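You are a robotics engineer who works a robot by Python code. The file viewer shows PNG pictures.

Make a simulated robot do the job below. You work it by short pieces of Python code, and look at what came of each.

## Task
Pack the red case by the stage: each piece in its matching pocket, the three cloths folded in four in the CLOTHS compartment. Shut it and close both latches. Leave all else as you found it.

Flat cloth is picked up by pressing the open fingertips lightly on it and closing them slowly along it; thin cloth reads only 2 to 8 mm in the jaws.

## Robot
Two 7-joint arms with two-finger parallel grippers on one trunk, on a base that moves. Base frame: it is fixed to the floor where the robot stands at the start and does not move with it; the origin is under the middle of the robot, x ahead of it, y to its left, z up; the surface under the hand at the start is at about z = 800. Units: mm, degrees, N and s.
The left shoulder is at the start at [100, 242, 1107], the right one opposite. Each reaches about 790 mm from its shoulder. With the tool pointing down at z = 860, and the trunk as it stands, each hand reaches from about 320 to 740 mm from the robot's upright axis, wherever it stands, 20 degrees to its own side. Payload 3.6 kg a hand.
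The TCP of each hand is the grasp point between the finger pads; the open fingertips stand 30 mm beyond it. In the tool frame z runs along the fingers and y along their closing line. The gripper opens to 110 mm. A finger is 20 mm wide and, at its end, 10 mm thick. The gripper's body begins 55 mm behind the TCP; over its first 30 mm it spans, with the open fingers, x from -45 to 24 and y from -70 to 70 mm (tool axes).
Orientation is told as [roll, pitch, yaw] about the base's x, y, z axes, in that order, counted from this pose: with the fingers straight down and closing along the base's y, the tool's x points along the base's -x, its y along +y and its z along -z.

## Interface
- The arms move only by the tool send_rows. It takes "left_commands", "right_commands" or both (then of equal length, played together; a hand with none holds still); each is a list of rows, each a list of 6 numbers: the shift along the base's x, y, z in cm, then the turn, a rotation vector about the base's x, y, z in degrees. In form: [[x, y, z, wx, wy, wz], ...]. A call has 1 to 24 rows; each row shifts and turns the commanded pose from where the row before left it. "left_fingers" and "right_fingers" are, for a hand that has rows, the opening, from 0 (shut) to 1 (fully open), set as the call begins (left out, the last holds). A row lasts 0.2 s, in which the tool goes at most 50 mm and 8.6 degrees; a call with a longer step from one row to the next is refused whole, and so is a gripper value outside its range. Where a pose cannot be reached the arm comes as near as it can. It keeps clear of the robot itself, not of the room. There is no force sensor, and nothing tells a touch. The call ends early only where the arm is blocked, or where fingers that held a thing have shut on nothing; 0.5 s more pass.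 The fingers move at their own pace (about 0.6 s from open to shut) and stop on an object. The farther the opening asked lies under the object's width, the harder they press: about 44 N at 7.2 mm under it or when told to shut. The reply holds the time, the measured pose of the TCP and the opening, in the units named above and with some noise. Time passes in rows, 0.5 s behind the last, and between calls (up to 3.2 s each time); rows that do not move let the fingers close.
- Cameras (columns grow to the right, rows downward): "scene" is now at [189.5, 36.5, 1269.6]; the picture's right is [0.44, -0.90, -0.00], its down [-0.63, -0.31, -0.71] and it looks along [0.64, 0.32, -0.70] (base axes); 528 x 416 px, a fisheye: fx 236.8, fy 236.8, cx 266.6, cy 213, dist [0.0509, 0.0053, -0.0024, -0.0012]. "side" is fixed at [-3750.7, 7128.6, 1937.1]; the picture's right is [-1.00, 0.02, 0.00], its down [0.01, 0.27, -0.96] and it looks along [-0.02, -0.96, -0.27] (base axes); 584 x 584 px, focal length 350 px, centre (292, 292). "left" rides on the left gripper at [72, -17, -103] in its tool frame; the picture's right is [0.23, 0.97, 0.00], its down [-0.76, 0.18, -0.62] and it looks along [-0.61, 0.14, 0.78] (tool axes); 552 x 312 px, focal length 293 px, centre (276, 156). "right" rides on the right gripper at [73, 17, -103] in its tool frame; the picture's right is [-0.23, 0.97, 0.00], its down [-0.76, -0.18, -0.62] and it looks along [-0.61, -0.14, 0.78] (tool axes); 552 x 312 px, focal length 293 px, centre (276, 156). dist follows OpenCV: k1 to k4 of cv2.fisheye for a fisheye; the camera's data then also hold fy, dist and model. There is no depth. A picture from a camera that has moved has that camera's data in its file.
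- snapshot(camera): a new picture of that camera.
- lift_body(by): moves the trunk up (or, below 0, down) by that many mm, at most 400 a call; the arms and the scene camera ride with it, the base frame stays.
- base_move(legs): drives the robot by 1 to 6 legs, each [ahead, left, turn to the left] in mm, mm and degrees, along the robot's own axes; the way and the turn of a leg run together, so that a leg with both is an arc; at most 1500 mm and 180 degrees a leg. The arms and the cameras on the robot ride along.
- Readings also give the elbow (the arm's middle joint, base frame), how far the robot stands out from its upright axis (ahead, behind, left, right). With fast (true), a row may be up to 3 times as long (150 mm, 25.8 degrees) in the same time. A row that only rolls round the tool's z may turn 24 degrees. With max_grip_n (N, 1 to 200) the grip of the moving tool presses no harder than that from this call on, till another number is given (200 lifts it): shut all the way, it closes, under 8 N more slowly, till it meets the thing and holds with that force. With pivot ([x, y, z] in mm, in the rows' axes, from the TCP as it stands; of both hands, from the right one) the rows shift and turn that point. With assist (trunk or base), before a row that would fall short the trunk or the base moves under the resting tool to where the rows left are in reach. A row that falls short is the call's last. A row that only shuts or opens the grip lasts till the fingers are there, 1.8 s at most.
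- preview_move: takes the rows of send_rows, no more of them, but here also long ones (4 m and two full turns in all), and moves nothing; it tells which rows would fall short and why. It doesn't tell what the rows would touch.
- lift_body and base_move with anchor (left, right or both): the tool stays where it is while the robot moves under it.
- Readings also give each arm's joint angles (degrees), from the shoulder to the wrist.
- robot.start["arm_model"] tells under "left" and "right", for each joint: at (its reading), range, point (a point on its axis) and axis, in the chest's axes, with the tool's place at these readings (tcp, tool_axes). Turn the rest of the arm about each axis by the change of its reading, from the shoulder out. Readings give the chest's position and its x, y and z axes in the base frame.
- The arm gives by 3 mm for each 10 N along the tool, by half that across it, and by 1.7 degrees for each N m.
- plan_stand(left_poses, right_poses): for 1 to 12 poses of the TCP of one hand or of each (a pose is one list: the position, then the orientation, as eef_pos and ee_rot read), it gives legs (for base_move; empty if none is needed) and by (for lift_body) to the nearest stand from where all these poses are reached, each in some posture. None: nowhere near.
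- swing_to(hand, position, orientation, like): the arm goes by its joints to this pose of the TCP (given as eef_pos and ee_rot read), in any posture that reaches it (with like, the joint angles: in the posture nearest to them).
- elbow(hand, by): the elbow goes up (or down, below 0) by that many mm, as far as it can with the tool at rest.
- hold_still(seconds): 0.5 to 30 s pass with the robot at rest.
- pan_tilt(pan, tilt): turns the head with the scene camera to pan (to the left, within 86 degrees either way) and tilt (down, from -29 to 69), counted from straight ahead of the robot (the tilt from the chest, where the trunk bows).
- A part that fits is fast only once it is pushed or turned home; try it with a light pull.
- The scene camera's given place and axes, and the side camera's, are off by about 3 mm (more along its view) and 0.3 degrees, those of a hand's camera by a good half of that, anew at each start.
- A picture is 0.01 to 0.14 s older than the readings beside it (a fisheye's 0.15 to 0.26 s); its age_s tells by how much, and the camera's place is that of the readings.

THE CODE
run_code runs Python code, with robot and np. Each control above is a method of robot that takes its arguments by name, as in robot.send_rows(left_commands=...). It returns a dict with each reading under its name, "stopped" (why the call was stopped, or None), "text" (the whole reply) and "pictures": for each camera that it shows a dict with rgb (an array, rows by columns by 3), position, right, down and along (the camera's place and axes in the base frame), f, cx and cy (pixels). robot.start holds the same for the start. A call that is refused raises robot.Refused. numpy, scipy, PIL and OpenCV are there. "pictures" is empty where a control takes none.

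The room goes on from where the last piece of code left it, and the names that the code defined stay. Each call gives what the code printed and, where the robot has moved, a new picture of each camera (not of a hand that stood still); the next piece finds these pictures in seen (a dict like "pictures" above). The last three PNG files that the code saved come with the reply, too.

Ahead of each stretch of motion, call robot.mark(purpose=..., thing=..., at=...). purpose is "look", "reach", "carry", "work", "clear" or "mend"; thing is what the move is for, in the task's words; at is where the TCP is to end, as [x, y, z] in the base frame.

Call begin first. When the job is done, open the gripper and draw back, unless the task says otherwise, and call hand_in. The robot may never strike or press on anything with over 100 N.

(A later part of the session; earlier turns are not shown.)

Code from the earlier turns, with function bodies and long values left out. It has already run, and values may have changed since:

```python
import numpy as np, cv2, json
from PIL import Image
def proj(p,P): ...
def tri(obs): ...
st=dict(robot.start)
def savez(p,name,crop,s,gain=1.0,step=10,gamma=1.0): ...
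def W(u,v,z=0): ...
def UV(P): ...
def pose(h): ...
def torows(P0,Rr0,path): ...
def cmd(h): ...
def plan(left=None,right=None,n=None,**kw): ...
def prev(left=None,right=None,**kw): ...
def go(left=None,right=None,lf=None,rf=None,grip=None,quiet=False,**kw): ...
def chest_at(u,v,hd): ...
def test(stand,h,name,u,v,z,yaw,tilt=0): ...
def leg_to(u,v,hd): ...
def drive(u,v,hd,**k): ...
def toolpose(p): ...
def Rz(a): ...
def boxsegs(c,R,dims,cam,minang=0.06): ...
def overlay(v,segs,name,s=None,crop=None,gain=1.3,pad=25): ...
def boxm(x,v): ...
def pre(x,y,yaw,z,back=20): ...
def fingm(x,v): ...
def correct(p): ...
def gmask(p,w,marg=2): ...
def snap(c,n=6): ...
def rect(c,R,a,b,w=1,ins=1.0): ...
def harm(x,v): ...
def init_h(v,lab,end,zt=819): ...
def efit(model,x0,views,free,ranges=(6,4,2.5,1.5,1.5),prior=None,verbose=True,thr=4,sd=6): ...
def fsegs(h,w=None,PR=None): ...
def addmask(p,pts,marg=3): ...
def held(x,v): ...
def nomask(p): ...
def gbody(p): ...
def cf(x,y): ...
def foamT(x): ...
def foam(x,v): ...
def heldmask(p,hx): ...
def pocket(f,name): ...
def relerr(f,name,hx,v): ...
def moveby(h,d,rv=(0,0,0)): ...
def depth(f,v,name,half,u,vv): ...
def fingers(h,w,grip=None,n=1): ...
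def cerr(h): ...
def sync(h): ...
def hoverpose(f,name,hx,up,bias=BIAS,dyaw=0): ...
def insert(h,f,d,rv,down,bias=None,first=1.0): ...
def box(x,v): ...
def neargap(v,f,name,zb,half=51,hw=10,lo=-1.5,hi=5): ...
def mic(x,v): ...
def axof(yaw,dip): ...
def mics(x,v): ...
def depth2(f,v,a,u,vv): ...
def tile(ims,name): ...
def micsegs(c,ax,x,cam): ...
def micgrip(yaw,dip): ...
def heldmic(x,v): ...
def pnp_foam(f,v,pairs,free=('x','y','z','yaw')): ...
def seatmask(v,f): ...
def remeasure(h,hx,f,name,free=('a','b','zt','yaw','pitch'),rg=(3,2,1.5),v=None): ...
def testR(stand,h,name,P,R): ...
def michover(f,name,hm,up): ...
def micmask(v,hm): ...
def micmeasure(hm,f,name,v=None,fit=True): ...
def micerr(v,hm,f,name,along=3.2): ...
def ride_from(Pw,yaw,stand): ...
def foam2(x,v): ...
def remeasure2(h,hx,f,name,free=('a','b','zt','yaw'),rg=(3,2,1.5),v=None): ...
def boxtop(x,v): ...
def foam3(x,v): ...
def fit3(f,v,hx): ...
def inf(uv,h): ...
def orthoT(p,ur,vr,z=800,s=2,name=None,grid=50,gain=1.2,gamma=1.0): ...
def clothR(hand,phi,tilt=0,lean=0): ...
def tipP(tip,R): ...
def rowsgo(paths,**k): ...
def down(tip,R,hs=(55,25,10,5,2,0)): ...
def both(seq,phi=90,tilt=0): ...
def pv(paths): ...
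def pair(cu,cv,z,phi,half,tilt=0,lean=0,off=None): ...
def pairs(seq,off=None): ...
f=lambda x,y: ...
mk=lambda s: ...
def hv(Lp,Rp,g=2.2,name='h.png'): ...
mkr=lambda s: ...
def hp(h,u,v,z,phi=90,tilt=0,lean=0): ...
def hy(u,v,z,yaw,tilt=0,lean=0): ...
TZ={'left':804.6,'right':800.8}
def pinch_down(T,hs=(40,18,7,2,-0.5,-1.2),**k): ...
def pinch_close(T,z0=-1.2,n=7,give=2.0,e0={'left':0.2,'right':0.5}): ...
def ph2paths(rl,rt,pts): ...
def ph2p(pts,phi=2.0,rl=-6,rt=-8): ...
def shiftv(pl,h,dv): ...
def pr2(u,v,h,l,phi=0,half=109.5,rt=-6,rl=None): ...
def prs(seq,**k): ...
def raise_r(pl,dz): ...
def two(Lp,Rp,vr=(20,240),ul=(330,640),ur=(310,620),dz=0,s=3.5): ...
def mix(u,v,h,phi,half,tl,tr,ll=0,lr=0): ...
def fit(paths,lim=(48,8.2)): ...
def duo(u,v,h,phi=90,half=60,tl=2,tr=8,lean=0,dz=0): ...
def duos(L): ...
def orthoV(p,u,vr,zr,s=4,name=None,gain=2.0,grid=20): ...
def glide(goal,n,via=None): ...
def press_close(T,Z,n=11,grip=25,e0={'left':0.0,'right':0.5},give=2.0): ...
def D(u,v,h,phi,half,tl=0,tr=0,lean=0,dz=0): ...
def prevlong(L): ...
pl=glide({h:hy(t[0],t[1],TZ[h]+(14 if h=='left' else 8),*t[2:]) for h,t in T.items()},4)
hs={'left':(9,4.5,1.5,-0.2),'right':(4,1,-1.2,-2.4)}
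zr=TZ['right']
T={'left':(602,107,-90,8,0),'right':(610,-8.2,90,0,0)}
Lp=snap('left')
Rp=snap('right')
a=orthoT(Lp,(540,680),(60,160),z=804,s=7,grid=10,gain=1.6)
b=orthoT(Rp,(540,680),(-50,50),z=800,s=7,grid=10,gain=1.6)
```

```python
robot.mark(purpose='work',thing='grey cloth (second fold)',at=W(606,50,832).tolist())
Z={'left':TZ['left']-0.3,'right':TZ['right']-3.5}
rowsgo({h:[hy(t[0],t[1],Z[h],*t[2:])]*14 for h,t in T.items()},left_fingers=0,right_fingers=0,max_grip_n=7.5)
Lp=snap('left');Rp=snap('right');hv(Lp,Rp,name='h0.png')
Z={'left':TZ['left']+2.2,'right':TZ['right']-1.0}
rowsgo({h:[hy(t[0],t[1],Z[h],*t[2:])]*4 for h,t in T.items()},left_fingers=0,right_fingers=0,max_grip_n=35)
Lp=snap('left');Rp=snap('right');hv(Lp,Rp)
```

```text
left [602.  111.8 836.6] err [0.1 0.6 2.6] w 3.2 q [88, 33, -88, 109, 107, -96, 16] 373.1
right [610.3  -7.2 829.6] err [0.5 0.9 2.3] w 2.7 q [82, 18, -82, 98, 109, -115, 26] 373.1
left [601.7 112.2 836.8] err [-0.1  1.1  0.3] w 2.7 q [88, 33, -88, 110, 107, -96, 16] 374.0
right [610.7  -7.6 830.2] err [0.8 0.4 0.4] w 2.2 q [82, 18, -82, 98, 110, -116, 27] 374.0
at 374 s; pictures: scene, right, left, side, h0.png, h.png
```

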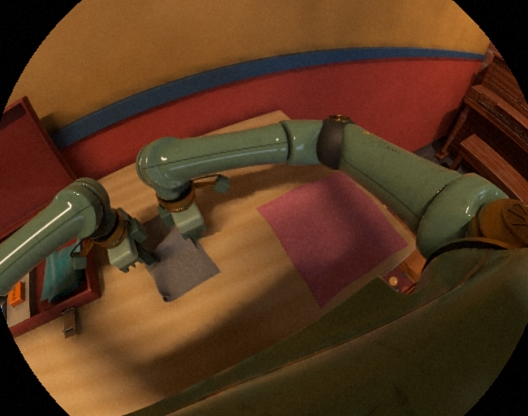

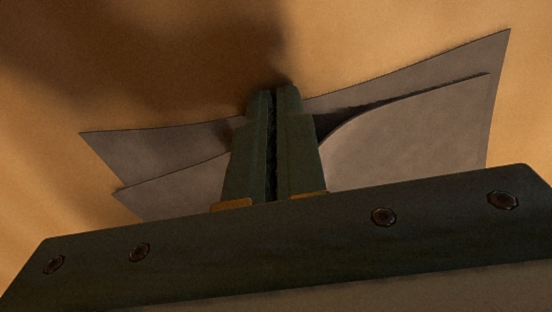

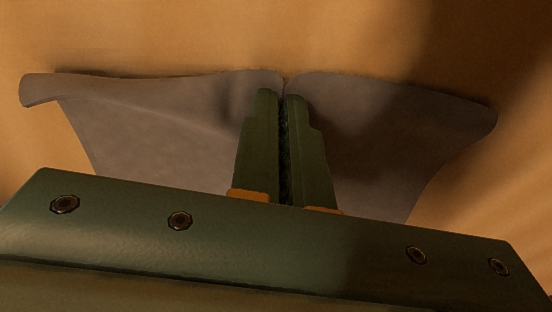

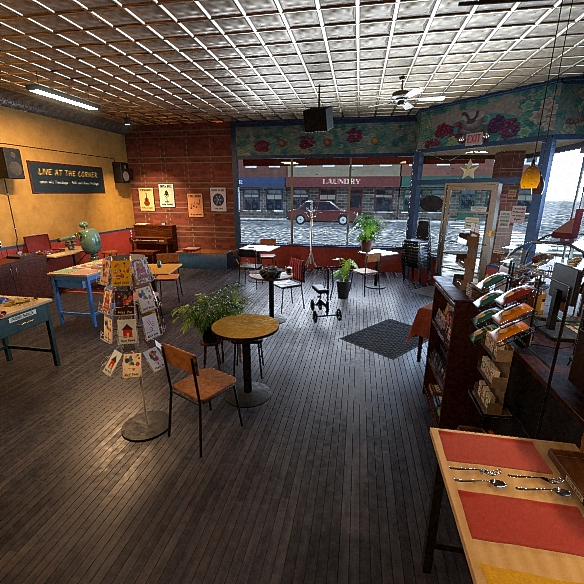

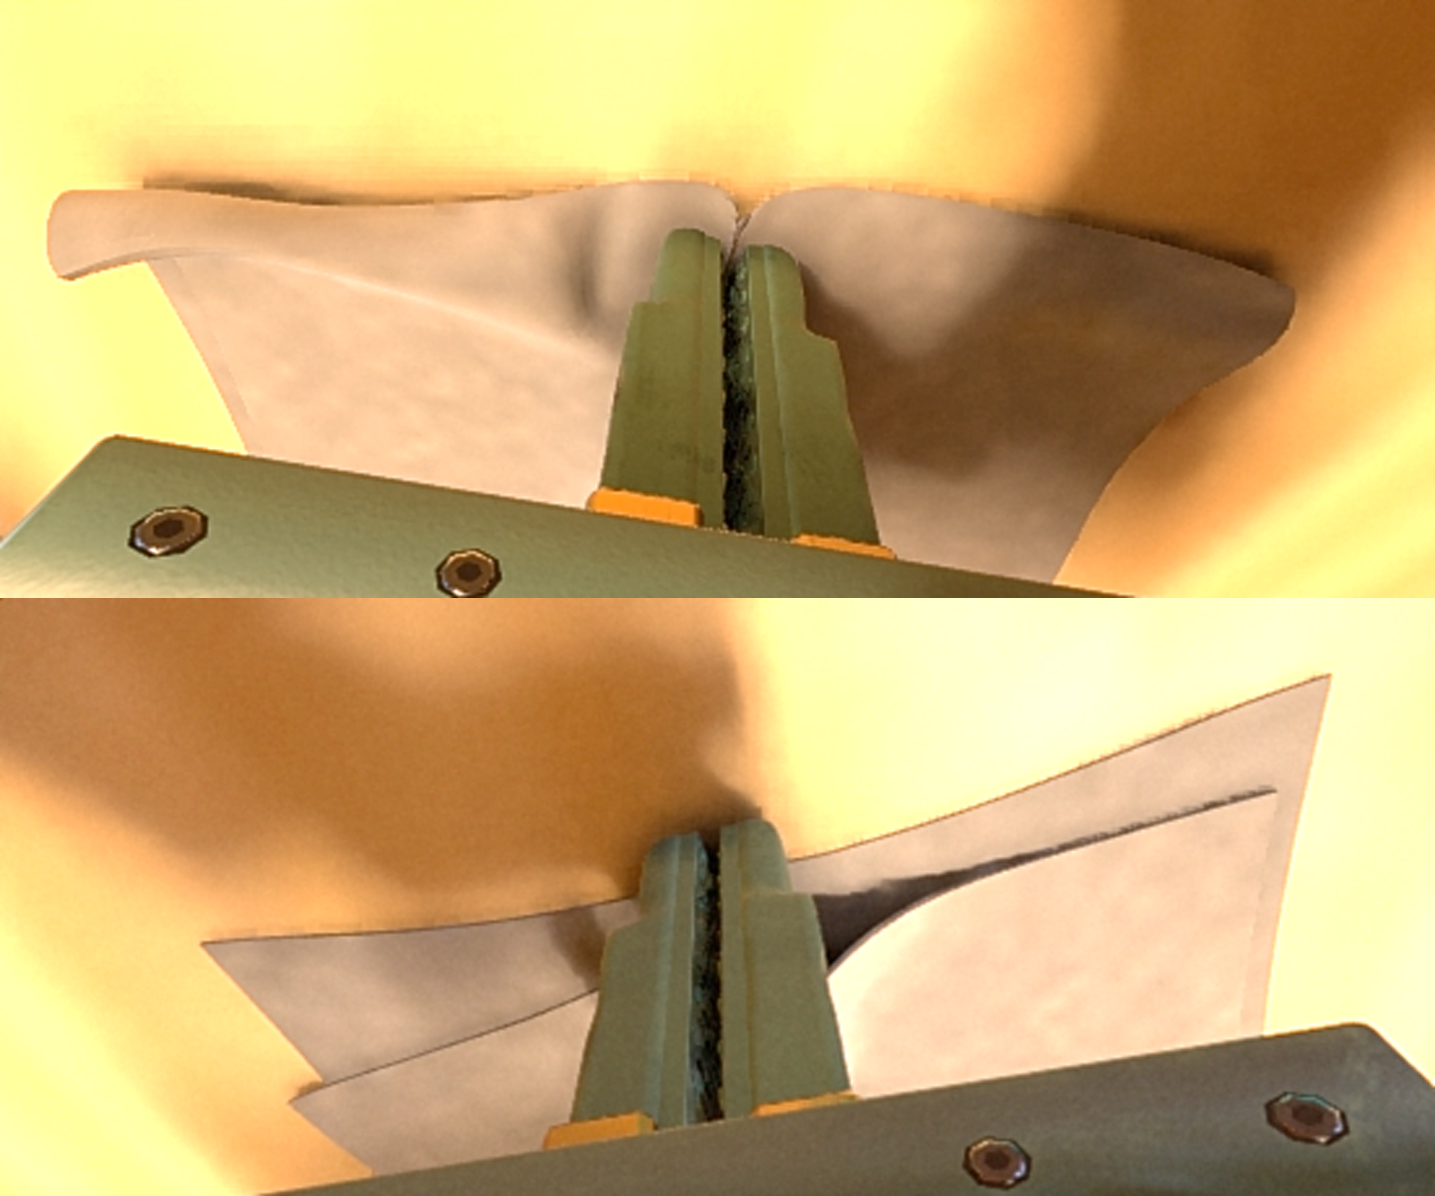

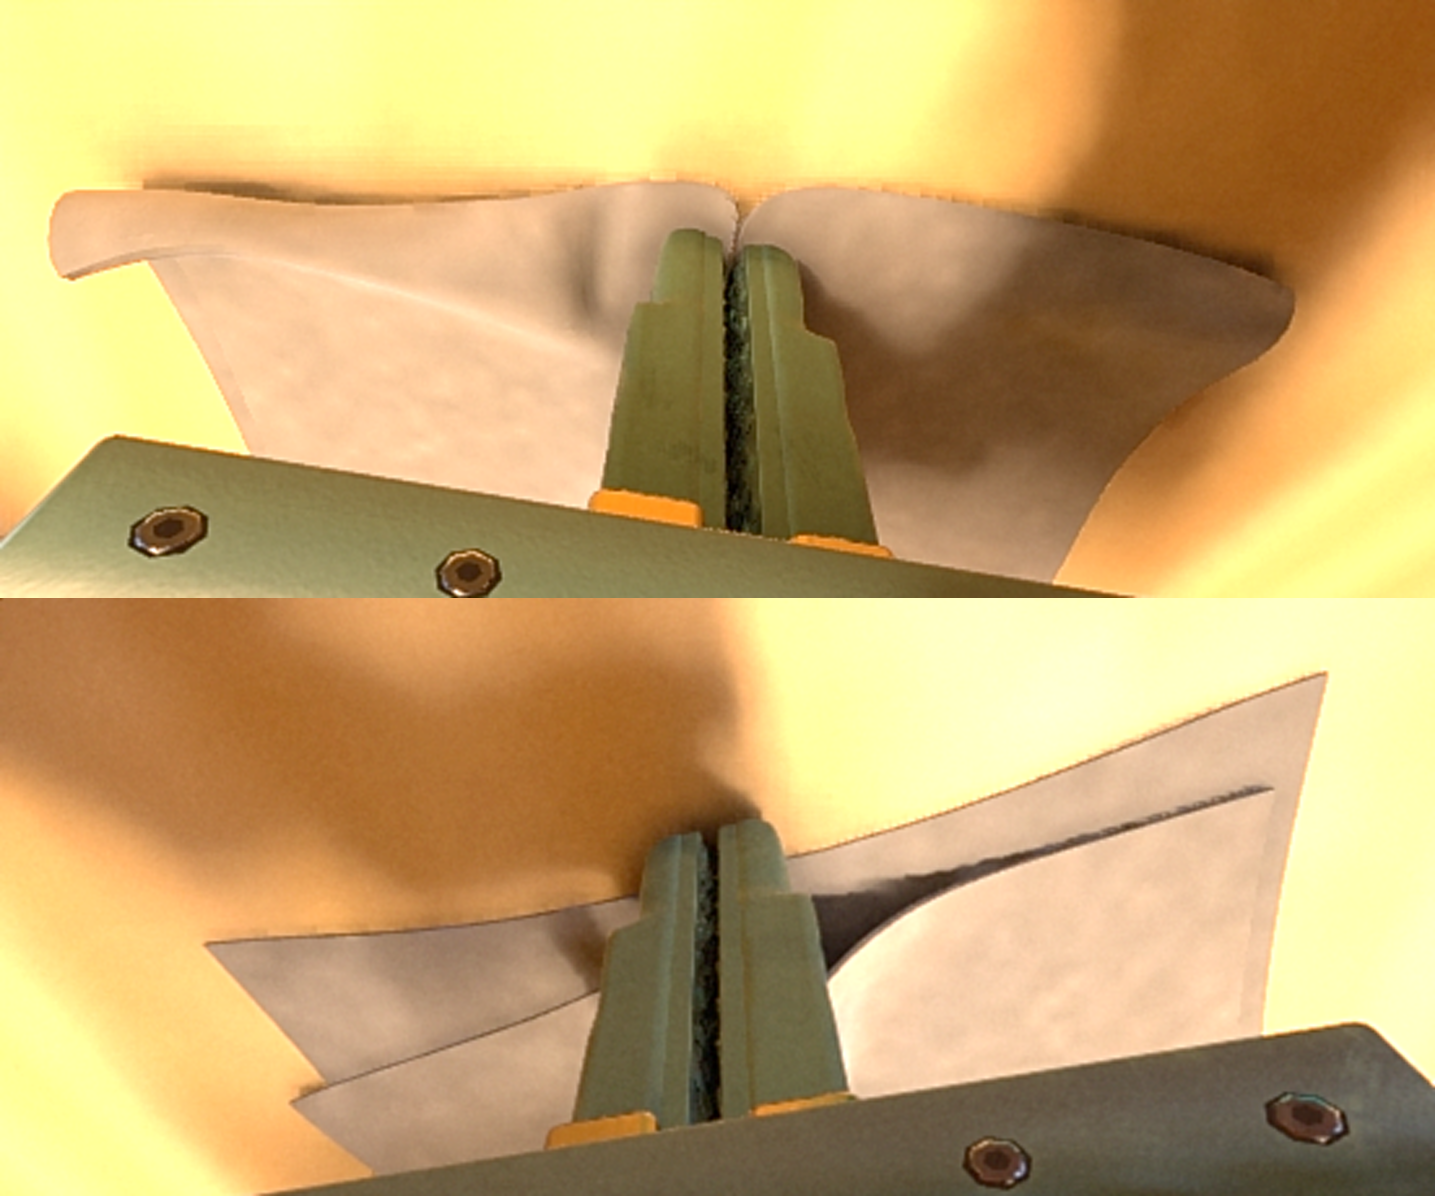

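```python
robot.mark(purpose='carry',thing='grey cloth',at=W(590,49,1027).tolist())
def G(u,v,h,lean=0,half=57.6,du=3.0,tl=8,tr=0,dz=0):
    return {'left':hp('left',u-du,v+half,TZ['left']+h,90,tl,lean),'right':hp('right',u+du,v-half,TZ['right']+h+dz,90,tr,lean)}
hs=[5,12,24,38,54,70,86,102,118,134,150,165,178,188,194]
L=[G(606-16*max(0,(h-120)/74),49.4,h,du=4-1.5*h/194,dz=-2.5*(1-h/194)) for h in hs]
pl=duos(L)
if pv(pl): rowsgo(pl)
```

```text
every row is in reach
left [ 587.9  111.9 1028.3] err [ 0.5  0.6 -0. ] w 2.7 q [115, 33, -85, 112, 140, -109, 25] 377.4
right [ 593.7   -7.8 1025.9] err [1.2 0.2 1.1] w 2.2 q [111, 18, -80, 101, 144, -125, 38] 377.4
at 377 s; pictures: scene, right, left, side
```

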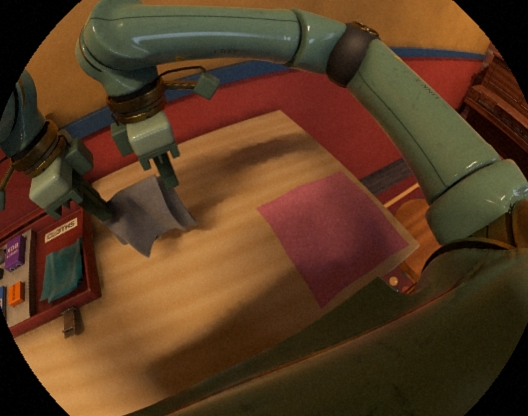

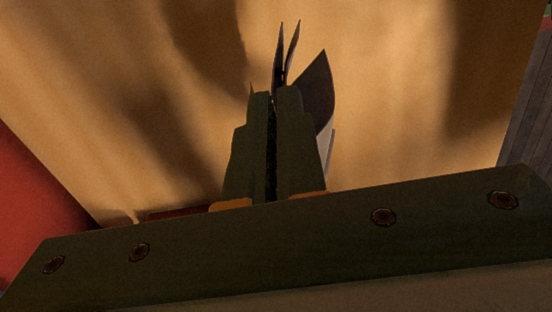

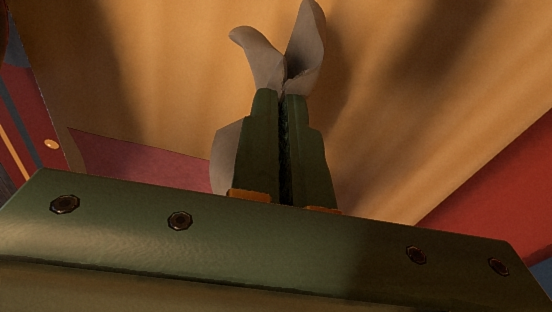

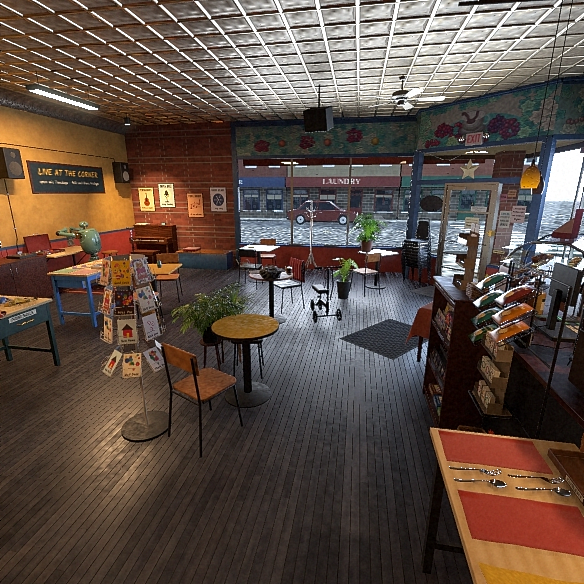

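```python
Lp=snap('left');Rp=snap('right');Sp=snap('scene')
hv(Lp,Rp)
orthoV(Sp,580,(-70,170),(830,1050),name='s.png')
```

```text
at 379 s; pictures: h.png, s.png
```

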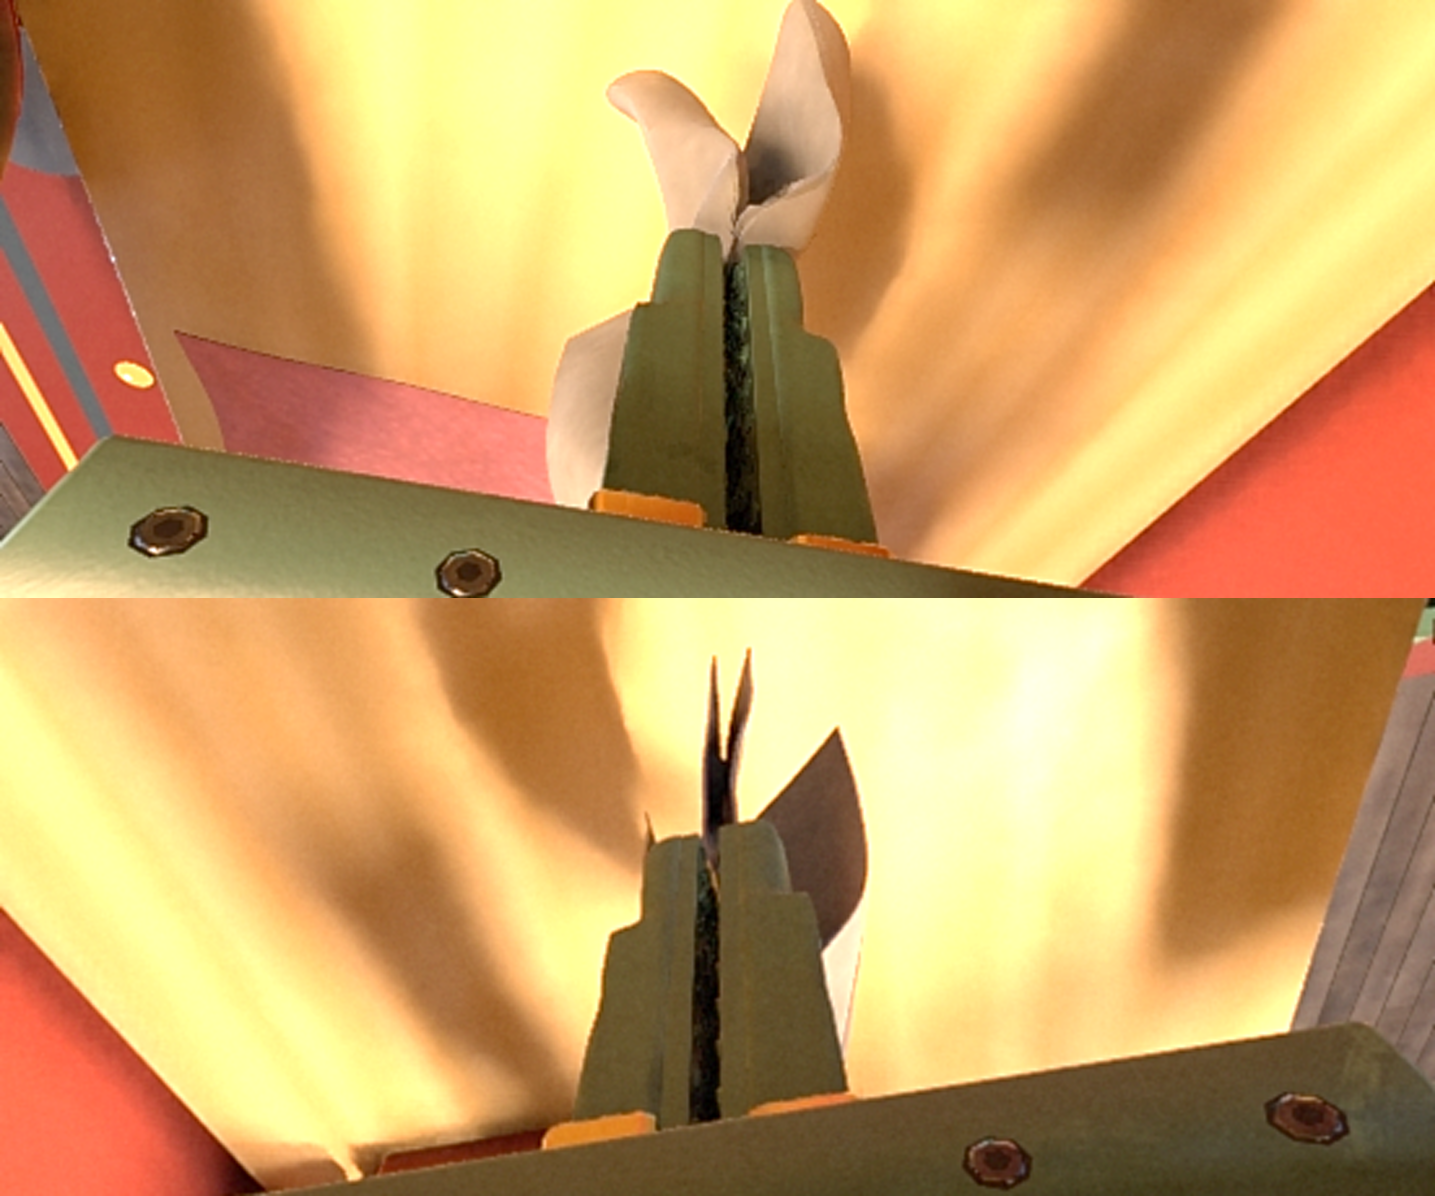

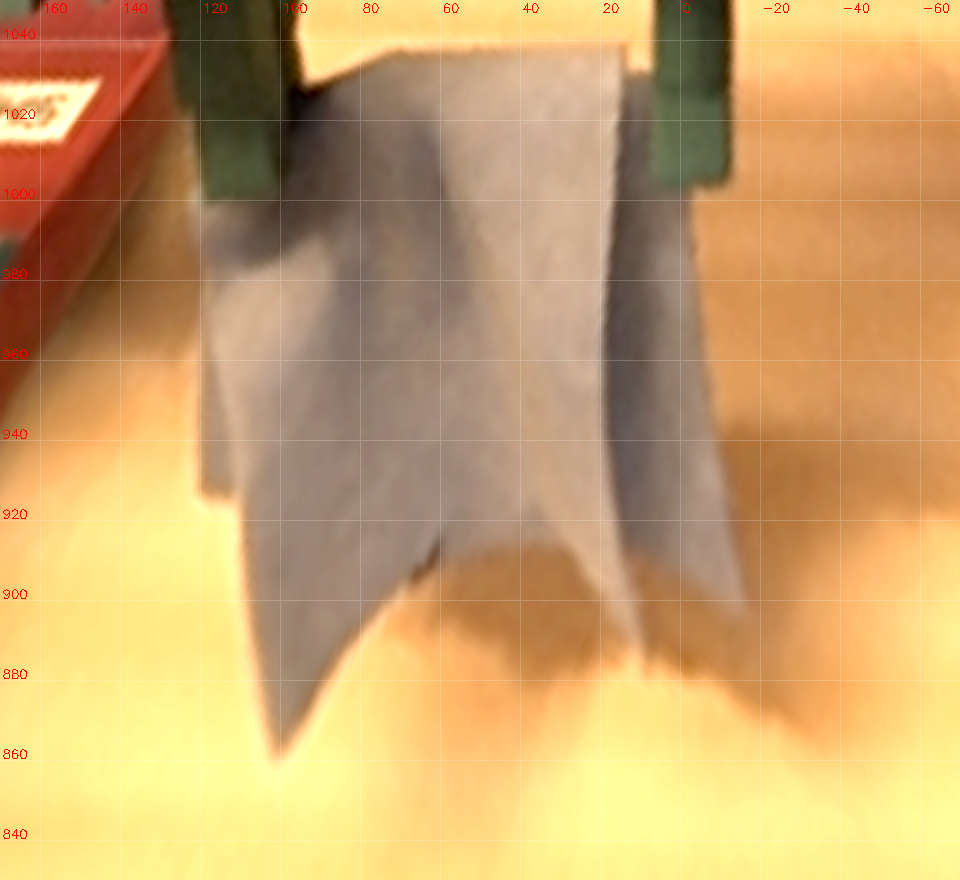

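```python
def sp_from_V(u,v,z,p): return proj(p,W(u,v,z)[None])[0]
for nm,(v,z),p,(a,b) in (('near crease',(101,860),Lp,(612/2.6,92/2.6)),('far crease',(120,925),Lp,(800/2.6,0)),('near outer hem',(9,883),Rp,(836/2.6,(728-598)/2.6)),('inner hem',(-16,895),Rp,(750/2.6,(648-598)/2.6))):
    x,y=sp_from_V(580,v,z,Sp);P,e=tri([(Sp,x,y),(p,a,b)]);print(nm,UV(P).round(0),e)
robot.mark(purpose='carry',thing='grey cloth',at=W(598,378,1027).tolist())
drive(140,352,0)
print(UV(st['left_eef_pos']),UV(st['right_eef_pos']),st['left_grip_width'],st['right_grip_width'])
```

```text
near crease [557.  91. 895.] [array([ 0., -0.]), array([-0.1, -0.2])]
far crease [603. 130. 897.] [array([ 0.1, -0.4]), array([-0.5, -1.2])]
near outer hem [563.   5. 905.] [array([2. , 0.1]), array([-0.9,  4.9])]
inner hem [583. -19. 889.] [array([ 1.7, -0. ]), array([-0.5,  4.6])]
leg [5.300e+00 3.295e+02 3.000e-01] now u,v,hd [143.8 357.7] 0.2
[ 592.35020335  448.93941305 1027.5       ] [ 598.53959124  329.20048255 1025.1       ] 2.7 2.2
at 382 s; pictures: scene, right, left, side
```

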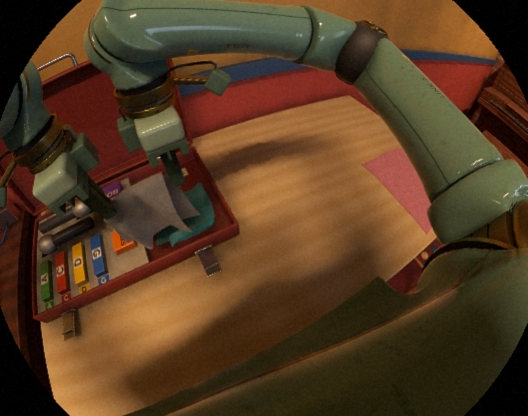

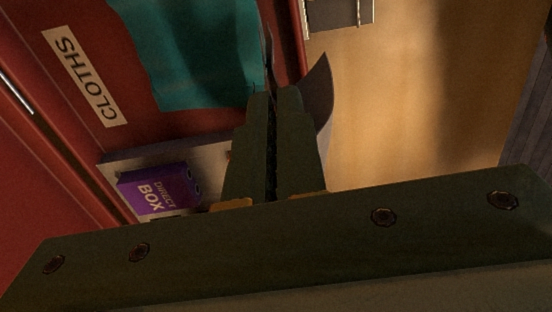

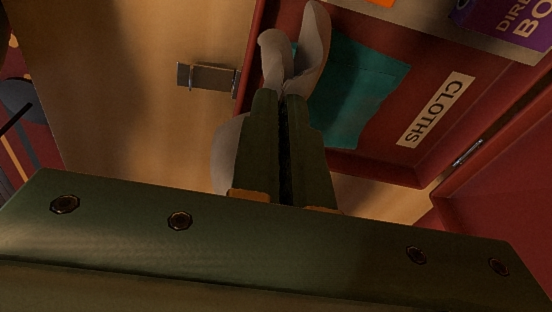

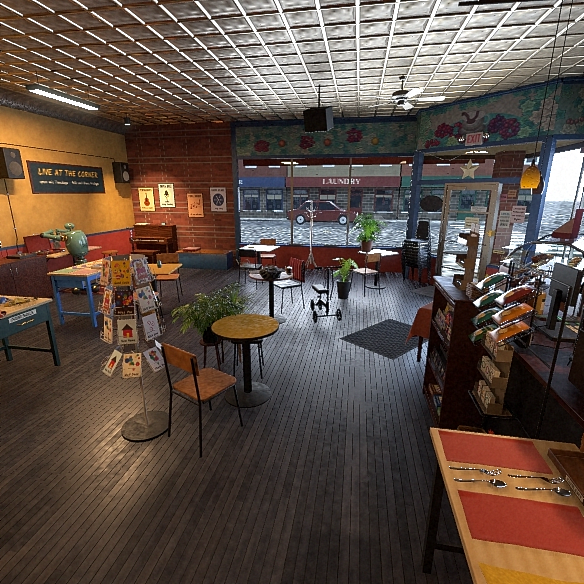

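```python
robot.mark(purpose='carry',thing='grey cloth',at=W(665,345,865).tolist())
cv=345
seq=[(601,386,194,0),(614,383,194,-1),(634,378,192,-3),(660,371,189,-6),(690,363,184,-9),(722,356,177,-12),(752,350,168,-15),(780,346,158,-18),(803,cv,147,-20),(820,cv,137,-21),(830,cv,129,-22),(834,cv,123,-22),(835,cv,120,-22)]
pl=duos([G(u,v,h,l,du=2.5) for u,v,h,l in seq])
if pv(pl): rowsgo(pl)
```

```text
every row is in reach
left [821.1 404.9 951.9] err [-0.7 -1.8 -0.2] w 2.7 q [100, 12, -80, 67, 98, -94, -8] 385.4
right [825.4 285.6 948.3] err [-1.2 -1.6 -0.3] w 2.2 q [92, 14, -67, 69, 91, -110, -5] 385.4
at 385 s; pictures: scene, right, left, side
```

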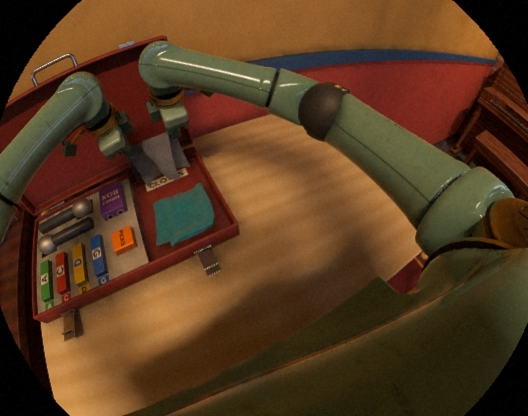

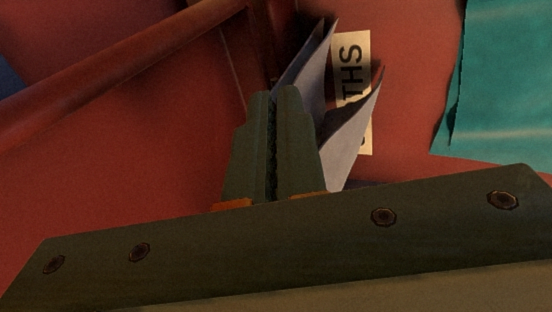

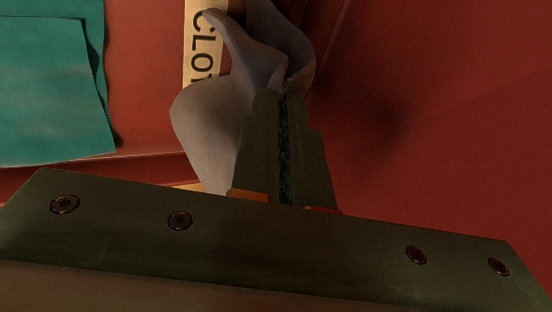

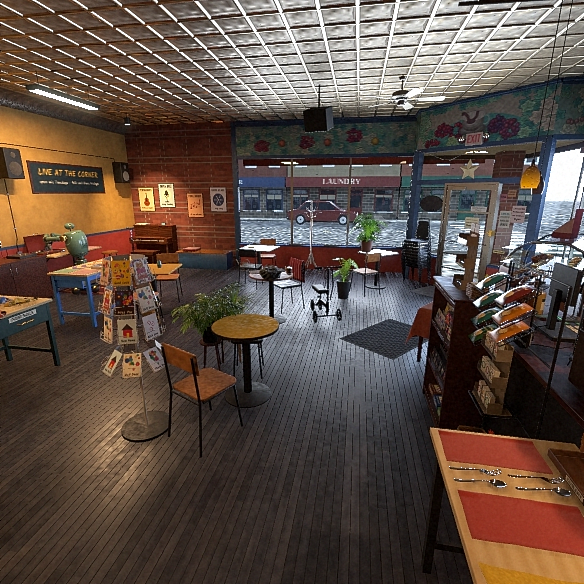

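```python
Lp=snap('left');Rp=snap('right');Sp=snap('scene')
hv(Lp,Rp)
savez(Sp,'s.png',(90,110,270,290),6,gain=2.4,gamma=0.8)
```

```text
at 386 s; pictures: h.png, s.png
```

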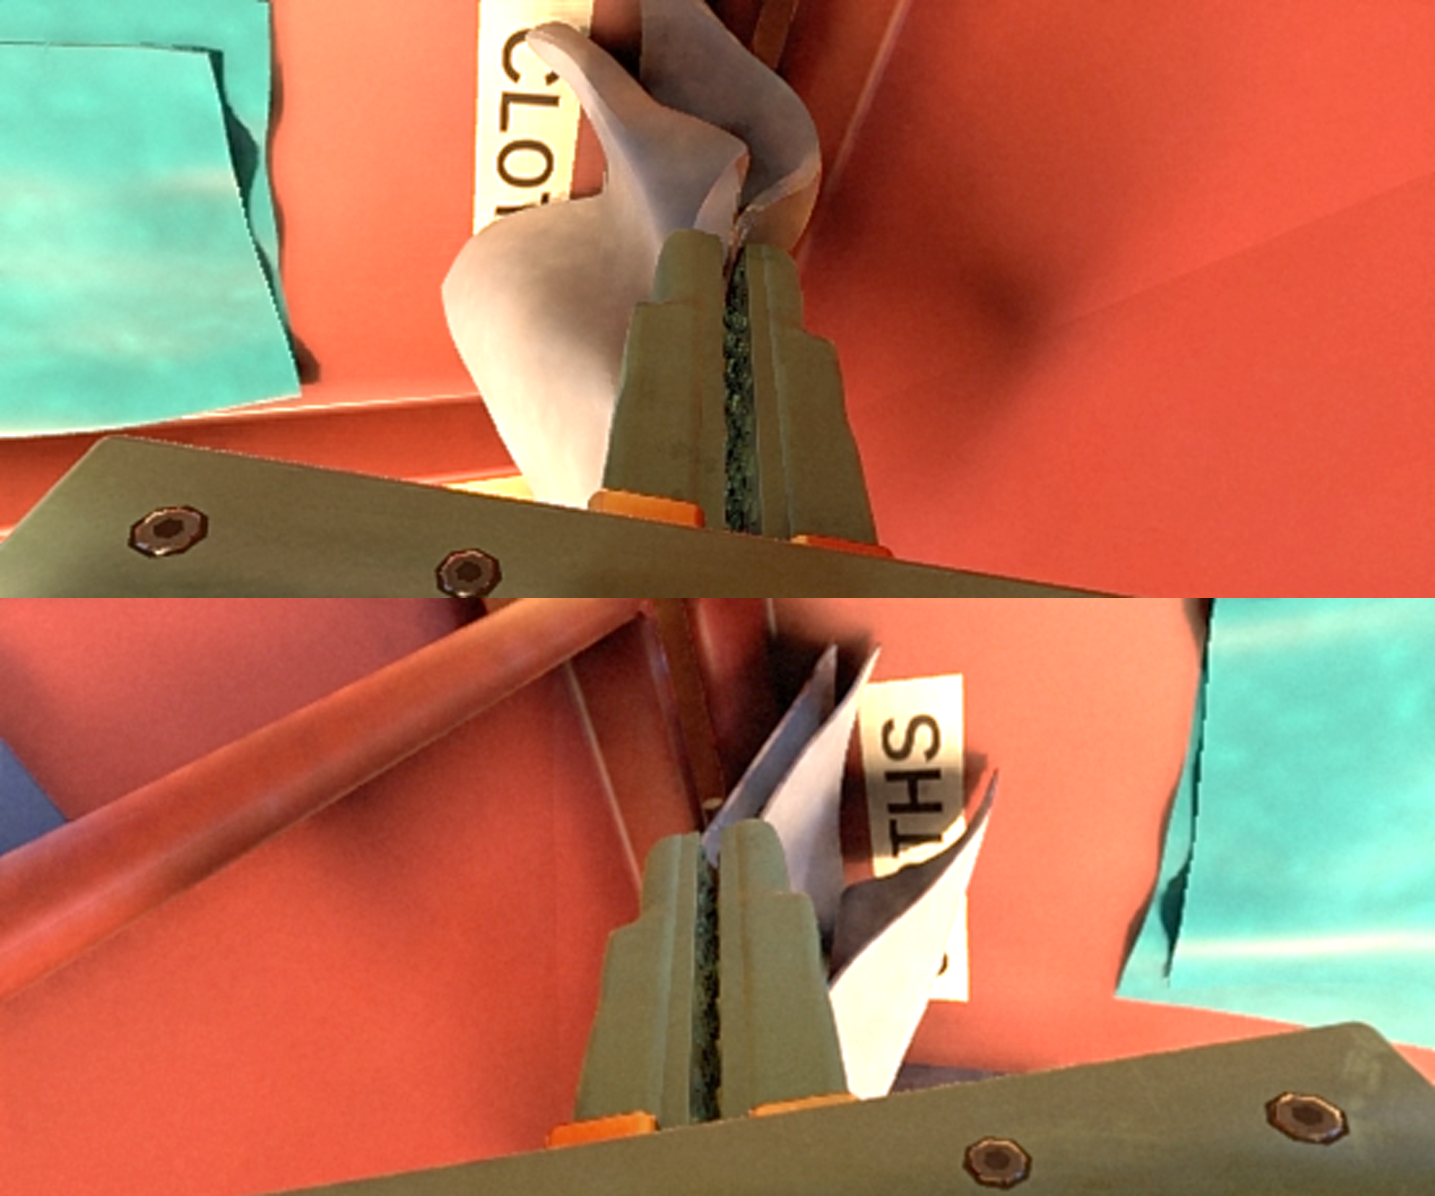

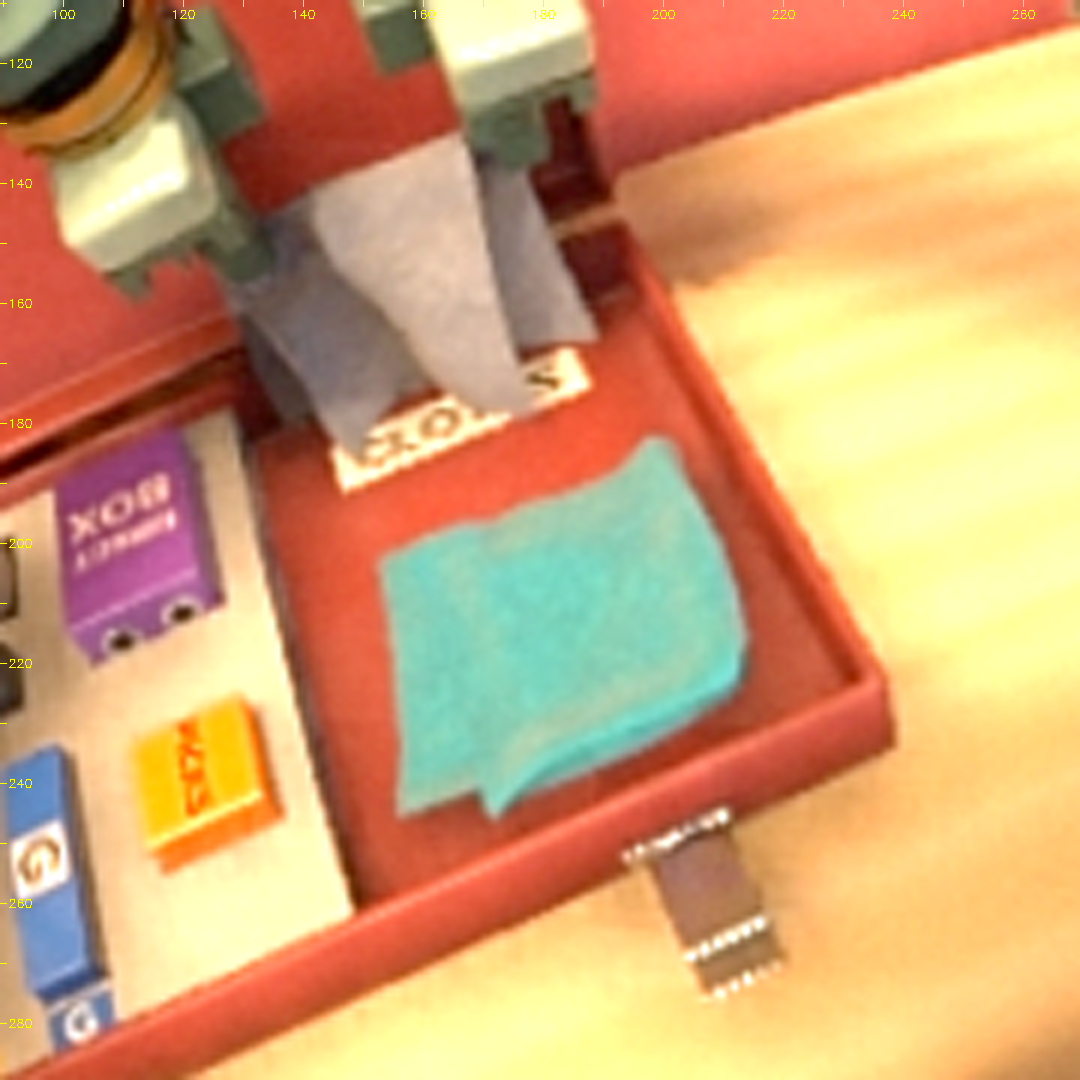

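```python
for nm,(x,y),p,(a,b) in (('near outer hem',(178,178.5),Rp,(997/2.6,170/2.6)),('near crease',(150,185.5),Lp,(530/2.6,35/2.6)),('inner hem',(189,166),Rp,(880/2.6,48/2.6))):
    P,e=tri([(Sp,x,y),(p,a,b)]);print(nm,UV(P).round(0),e)
seq=[(833,113),(828,107),(820,103),(810,100),(799,98),(788,96),(778,94)]
pl=duos([G(u,cv,h,-22,du=2.5) for u,h in seq])
if pv(pl): rowsgo(pl)
Lp=snap('left');Rp=snap('right');Sp=snap('scene')
hv(Lp,Rp)
savez(Sp,'s.png',(90,110,270,290),6,gain=2.4,gamma=0.8)
```

```text
near outer hem [802. 323. 810.] [array([2.4, 0.5]), array([-3.9,  8.2])]
near crease [815. 403. 821.] [array([ 0.4, -0.8]), array([-1.8, -3.5])]
inner hem [832. 283. 811.] [array([1.9, 0.3]), array([-2.7,  7.6])]
every row is in reach
left [762.9 405.7 926.4] err [-1.7 -0.8  0.3] w 2.7 q [97, 19, -83, 86, 95, -95, 5] 387.7
right [768.1 285.6 922.4] err [-1.5 -1.6 -0.2] w 2.2 q [88, 21, -70, 88, 92, -113, 8] 387.7
at 388 s; pictures: scene, right, left, side, h.png, s.png
```

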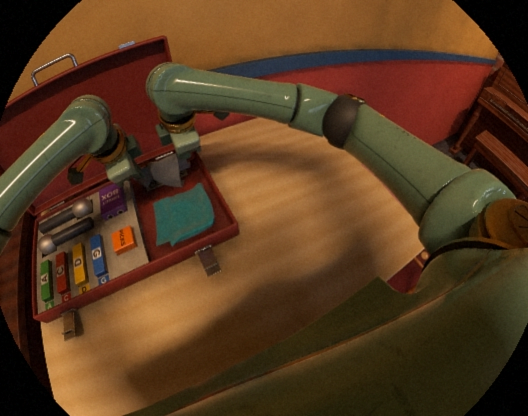

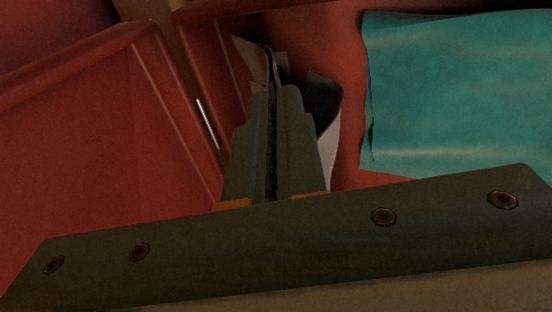

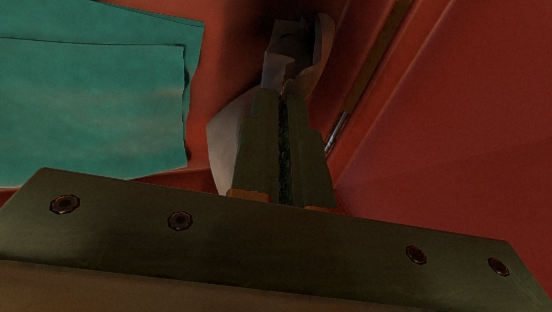

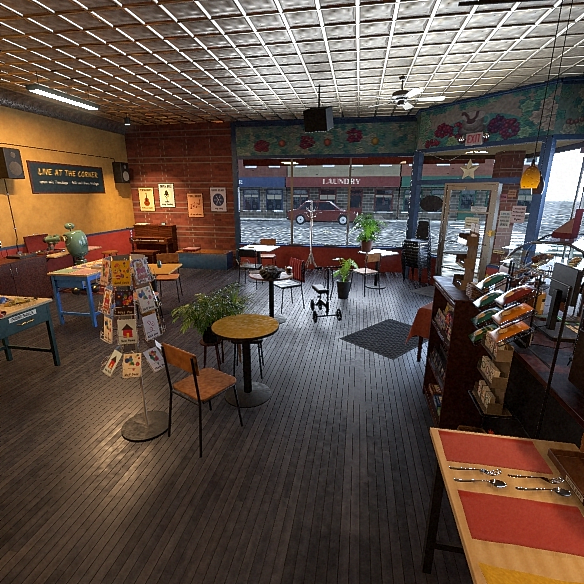

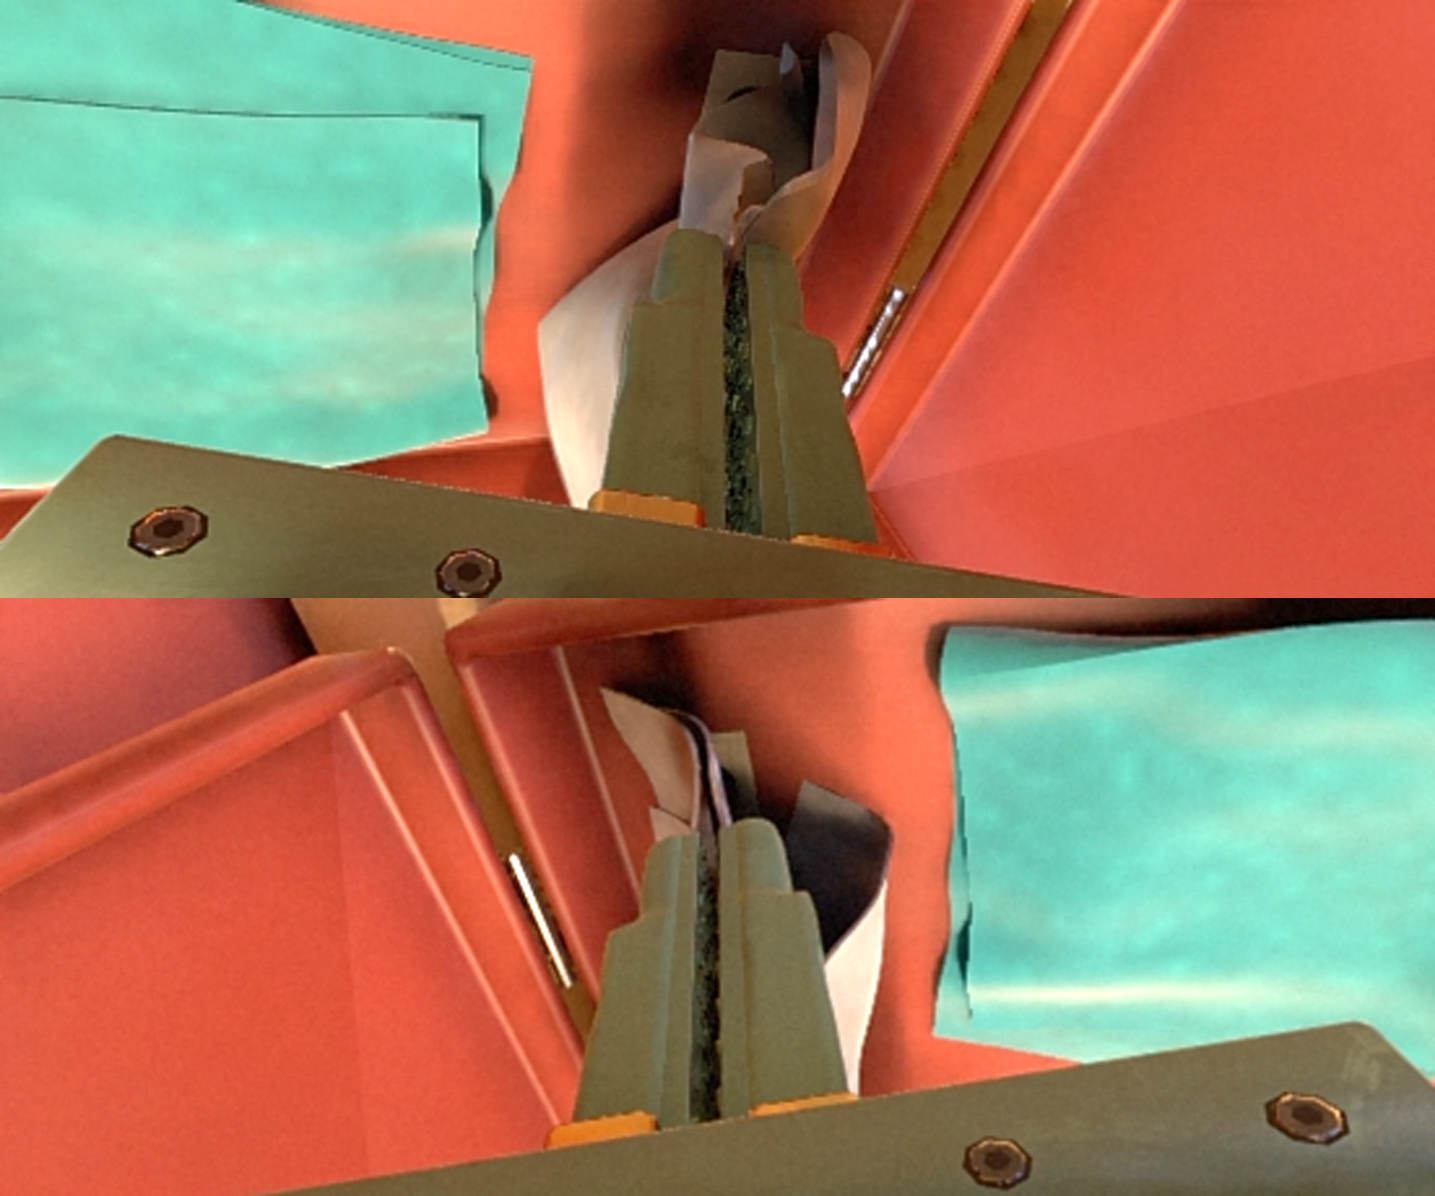

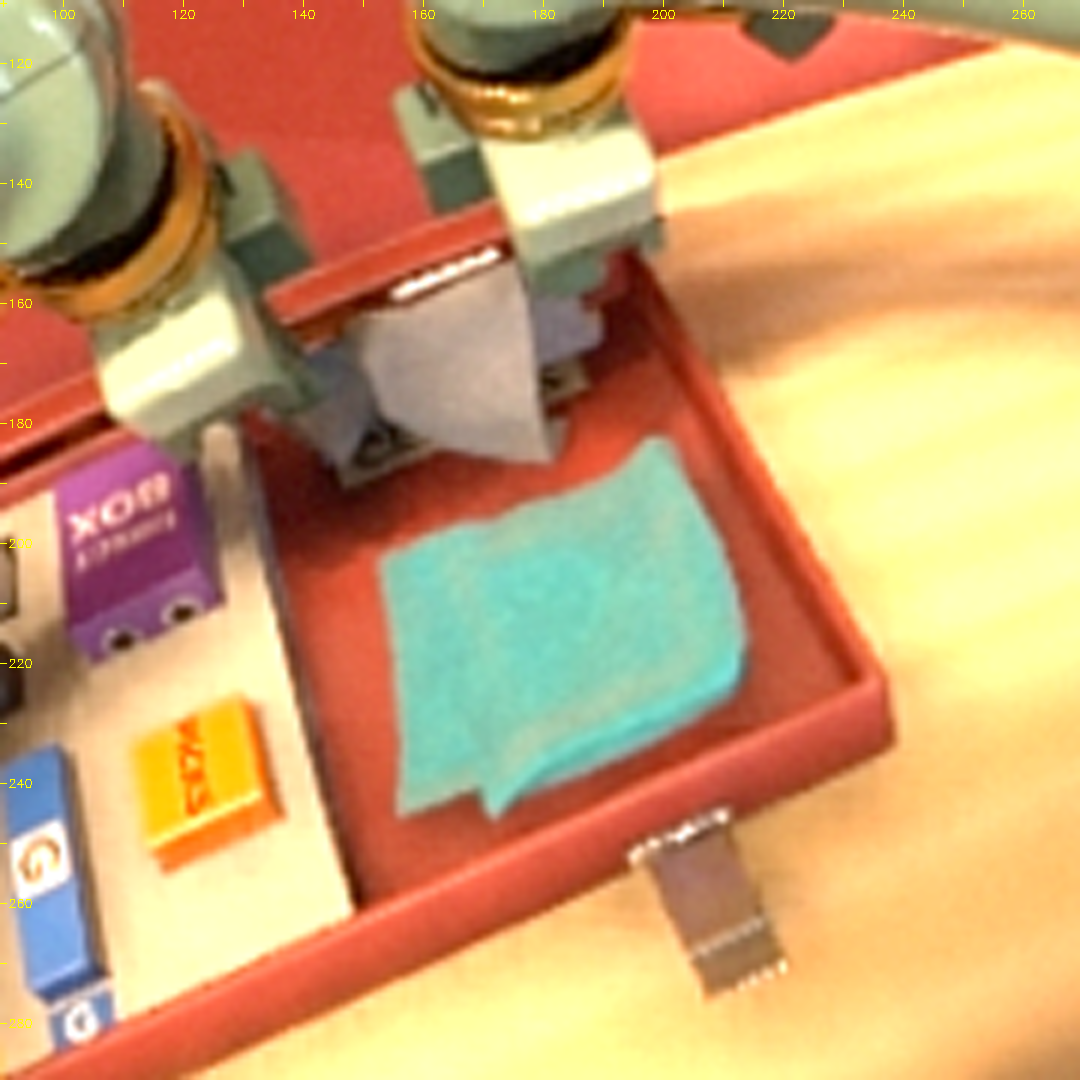

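```python
seq=[(767,92),(756,89),(745,86),(734,82),(723,77),(713,71)]
pl=duos([G(u,cv,h,-22,du=2.5,dz=0.5*i) for i,(u,h) in enumerate(seq)])
if pv(pl): rowsgo(pl)
Lp=snap('left');Rp=snap('right');Sp=snap('scene')
hv(Lp,Rp)
savez(Sp,'s.png',(90,110,270,290),6,gain=2.4,gamma=0.8)
```

```text
every row is in reach
left [698.2 406.1 903.5] err [-1.3 -0.4  0.4] w 2.7 q [96, 23, -86, 103, 92, -97, 18] 389.6
right [703.6 286.1 902.2] err [-0.9 -1.1  0.1] w 2.2 q [85, 26, -73, 105, 94, -117, 21] 389.6
at 390 s; pictures: scene, right, left, side, h.png, s.png
```

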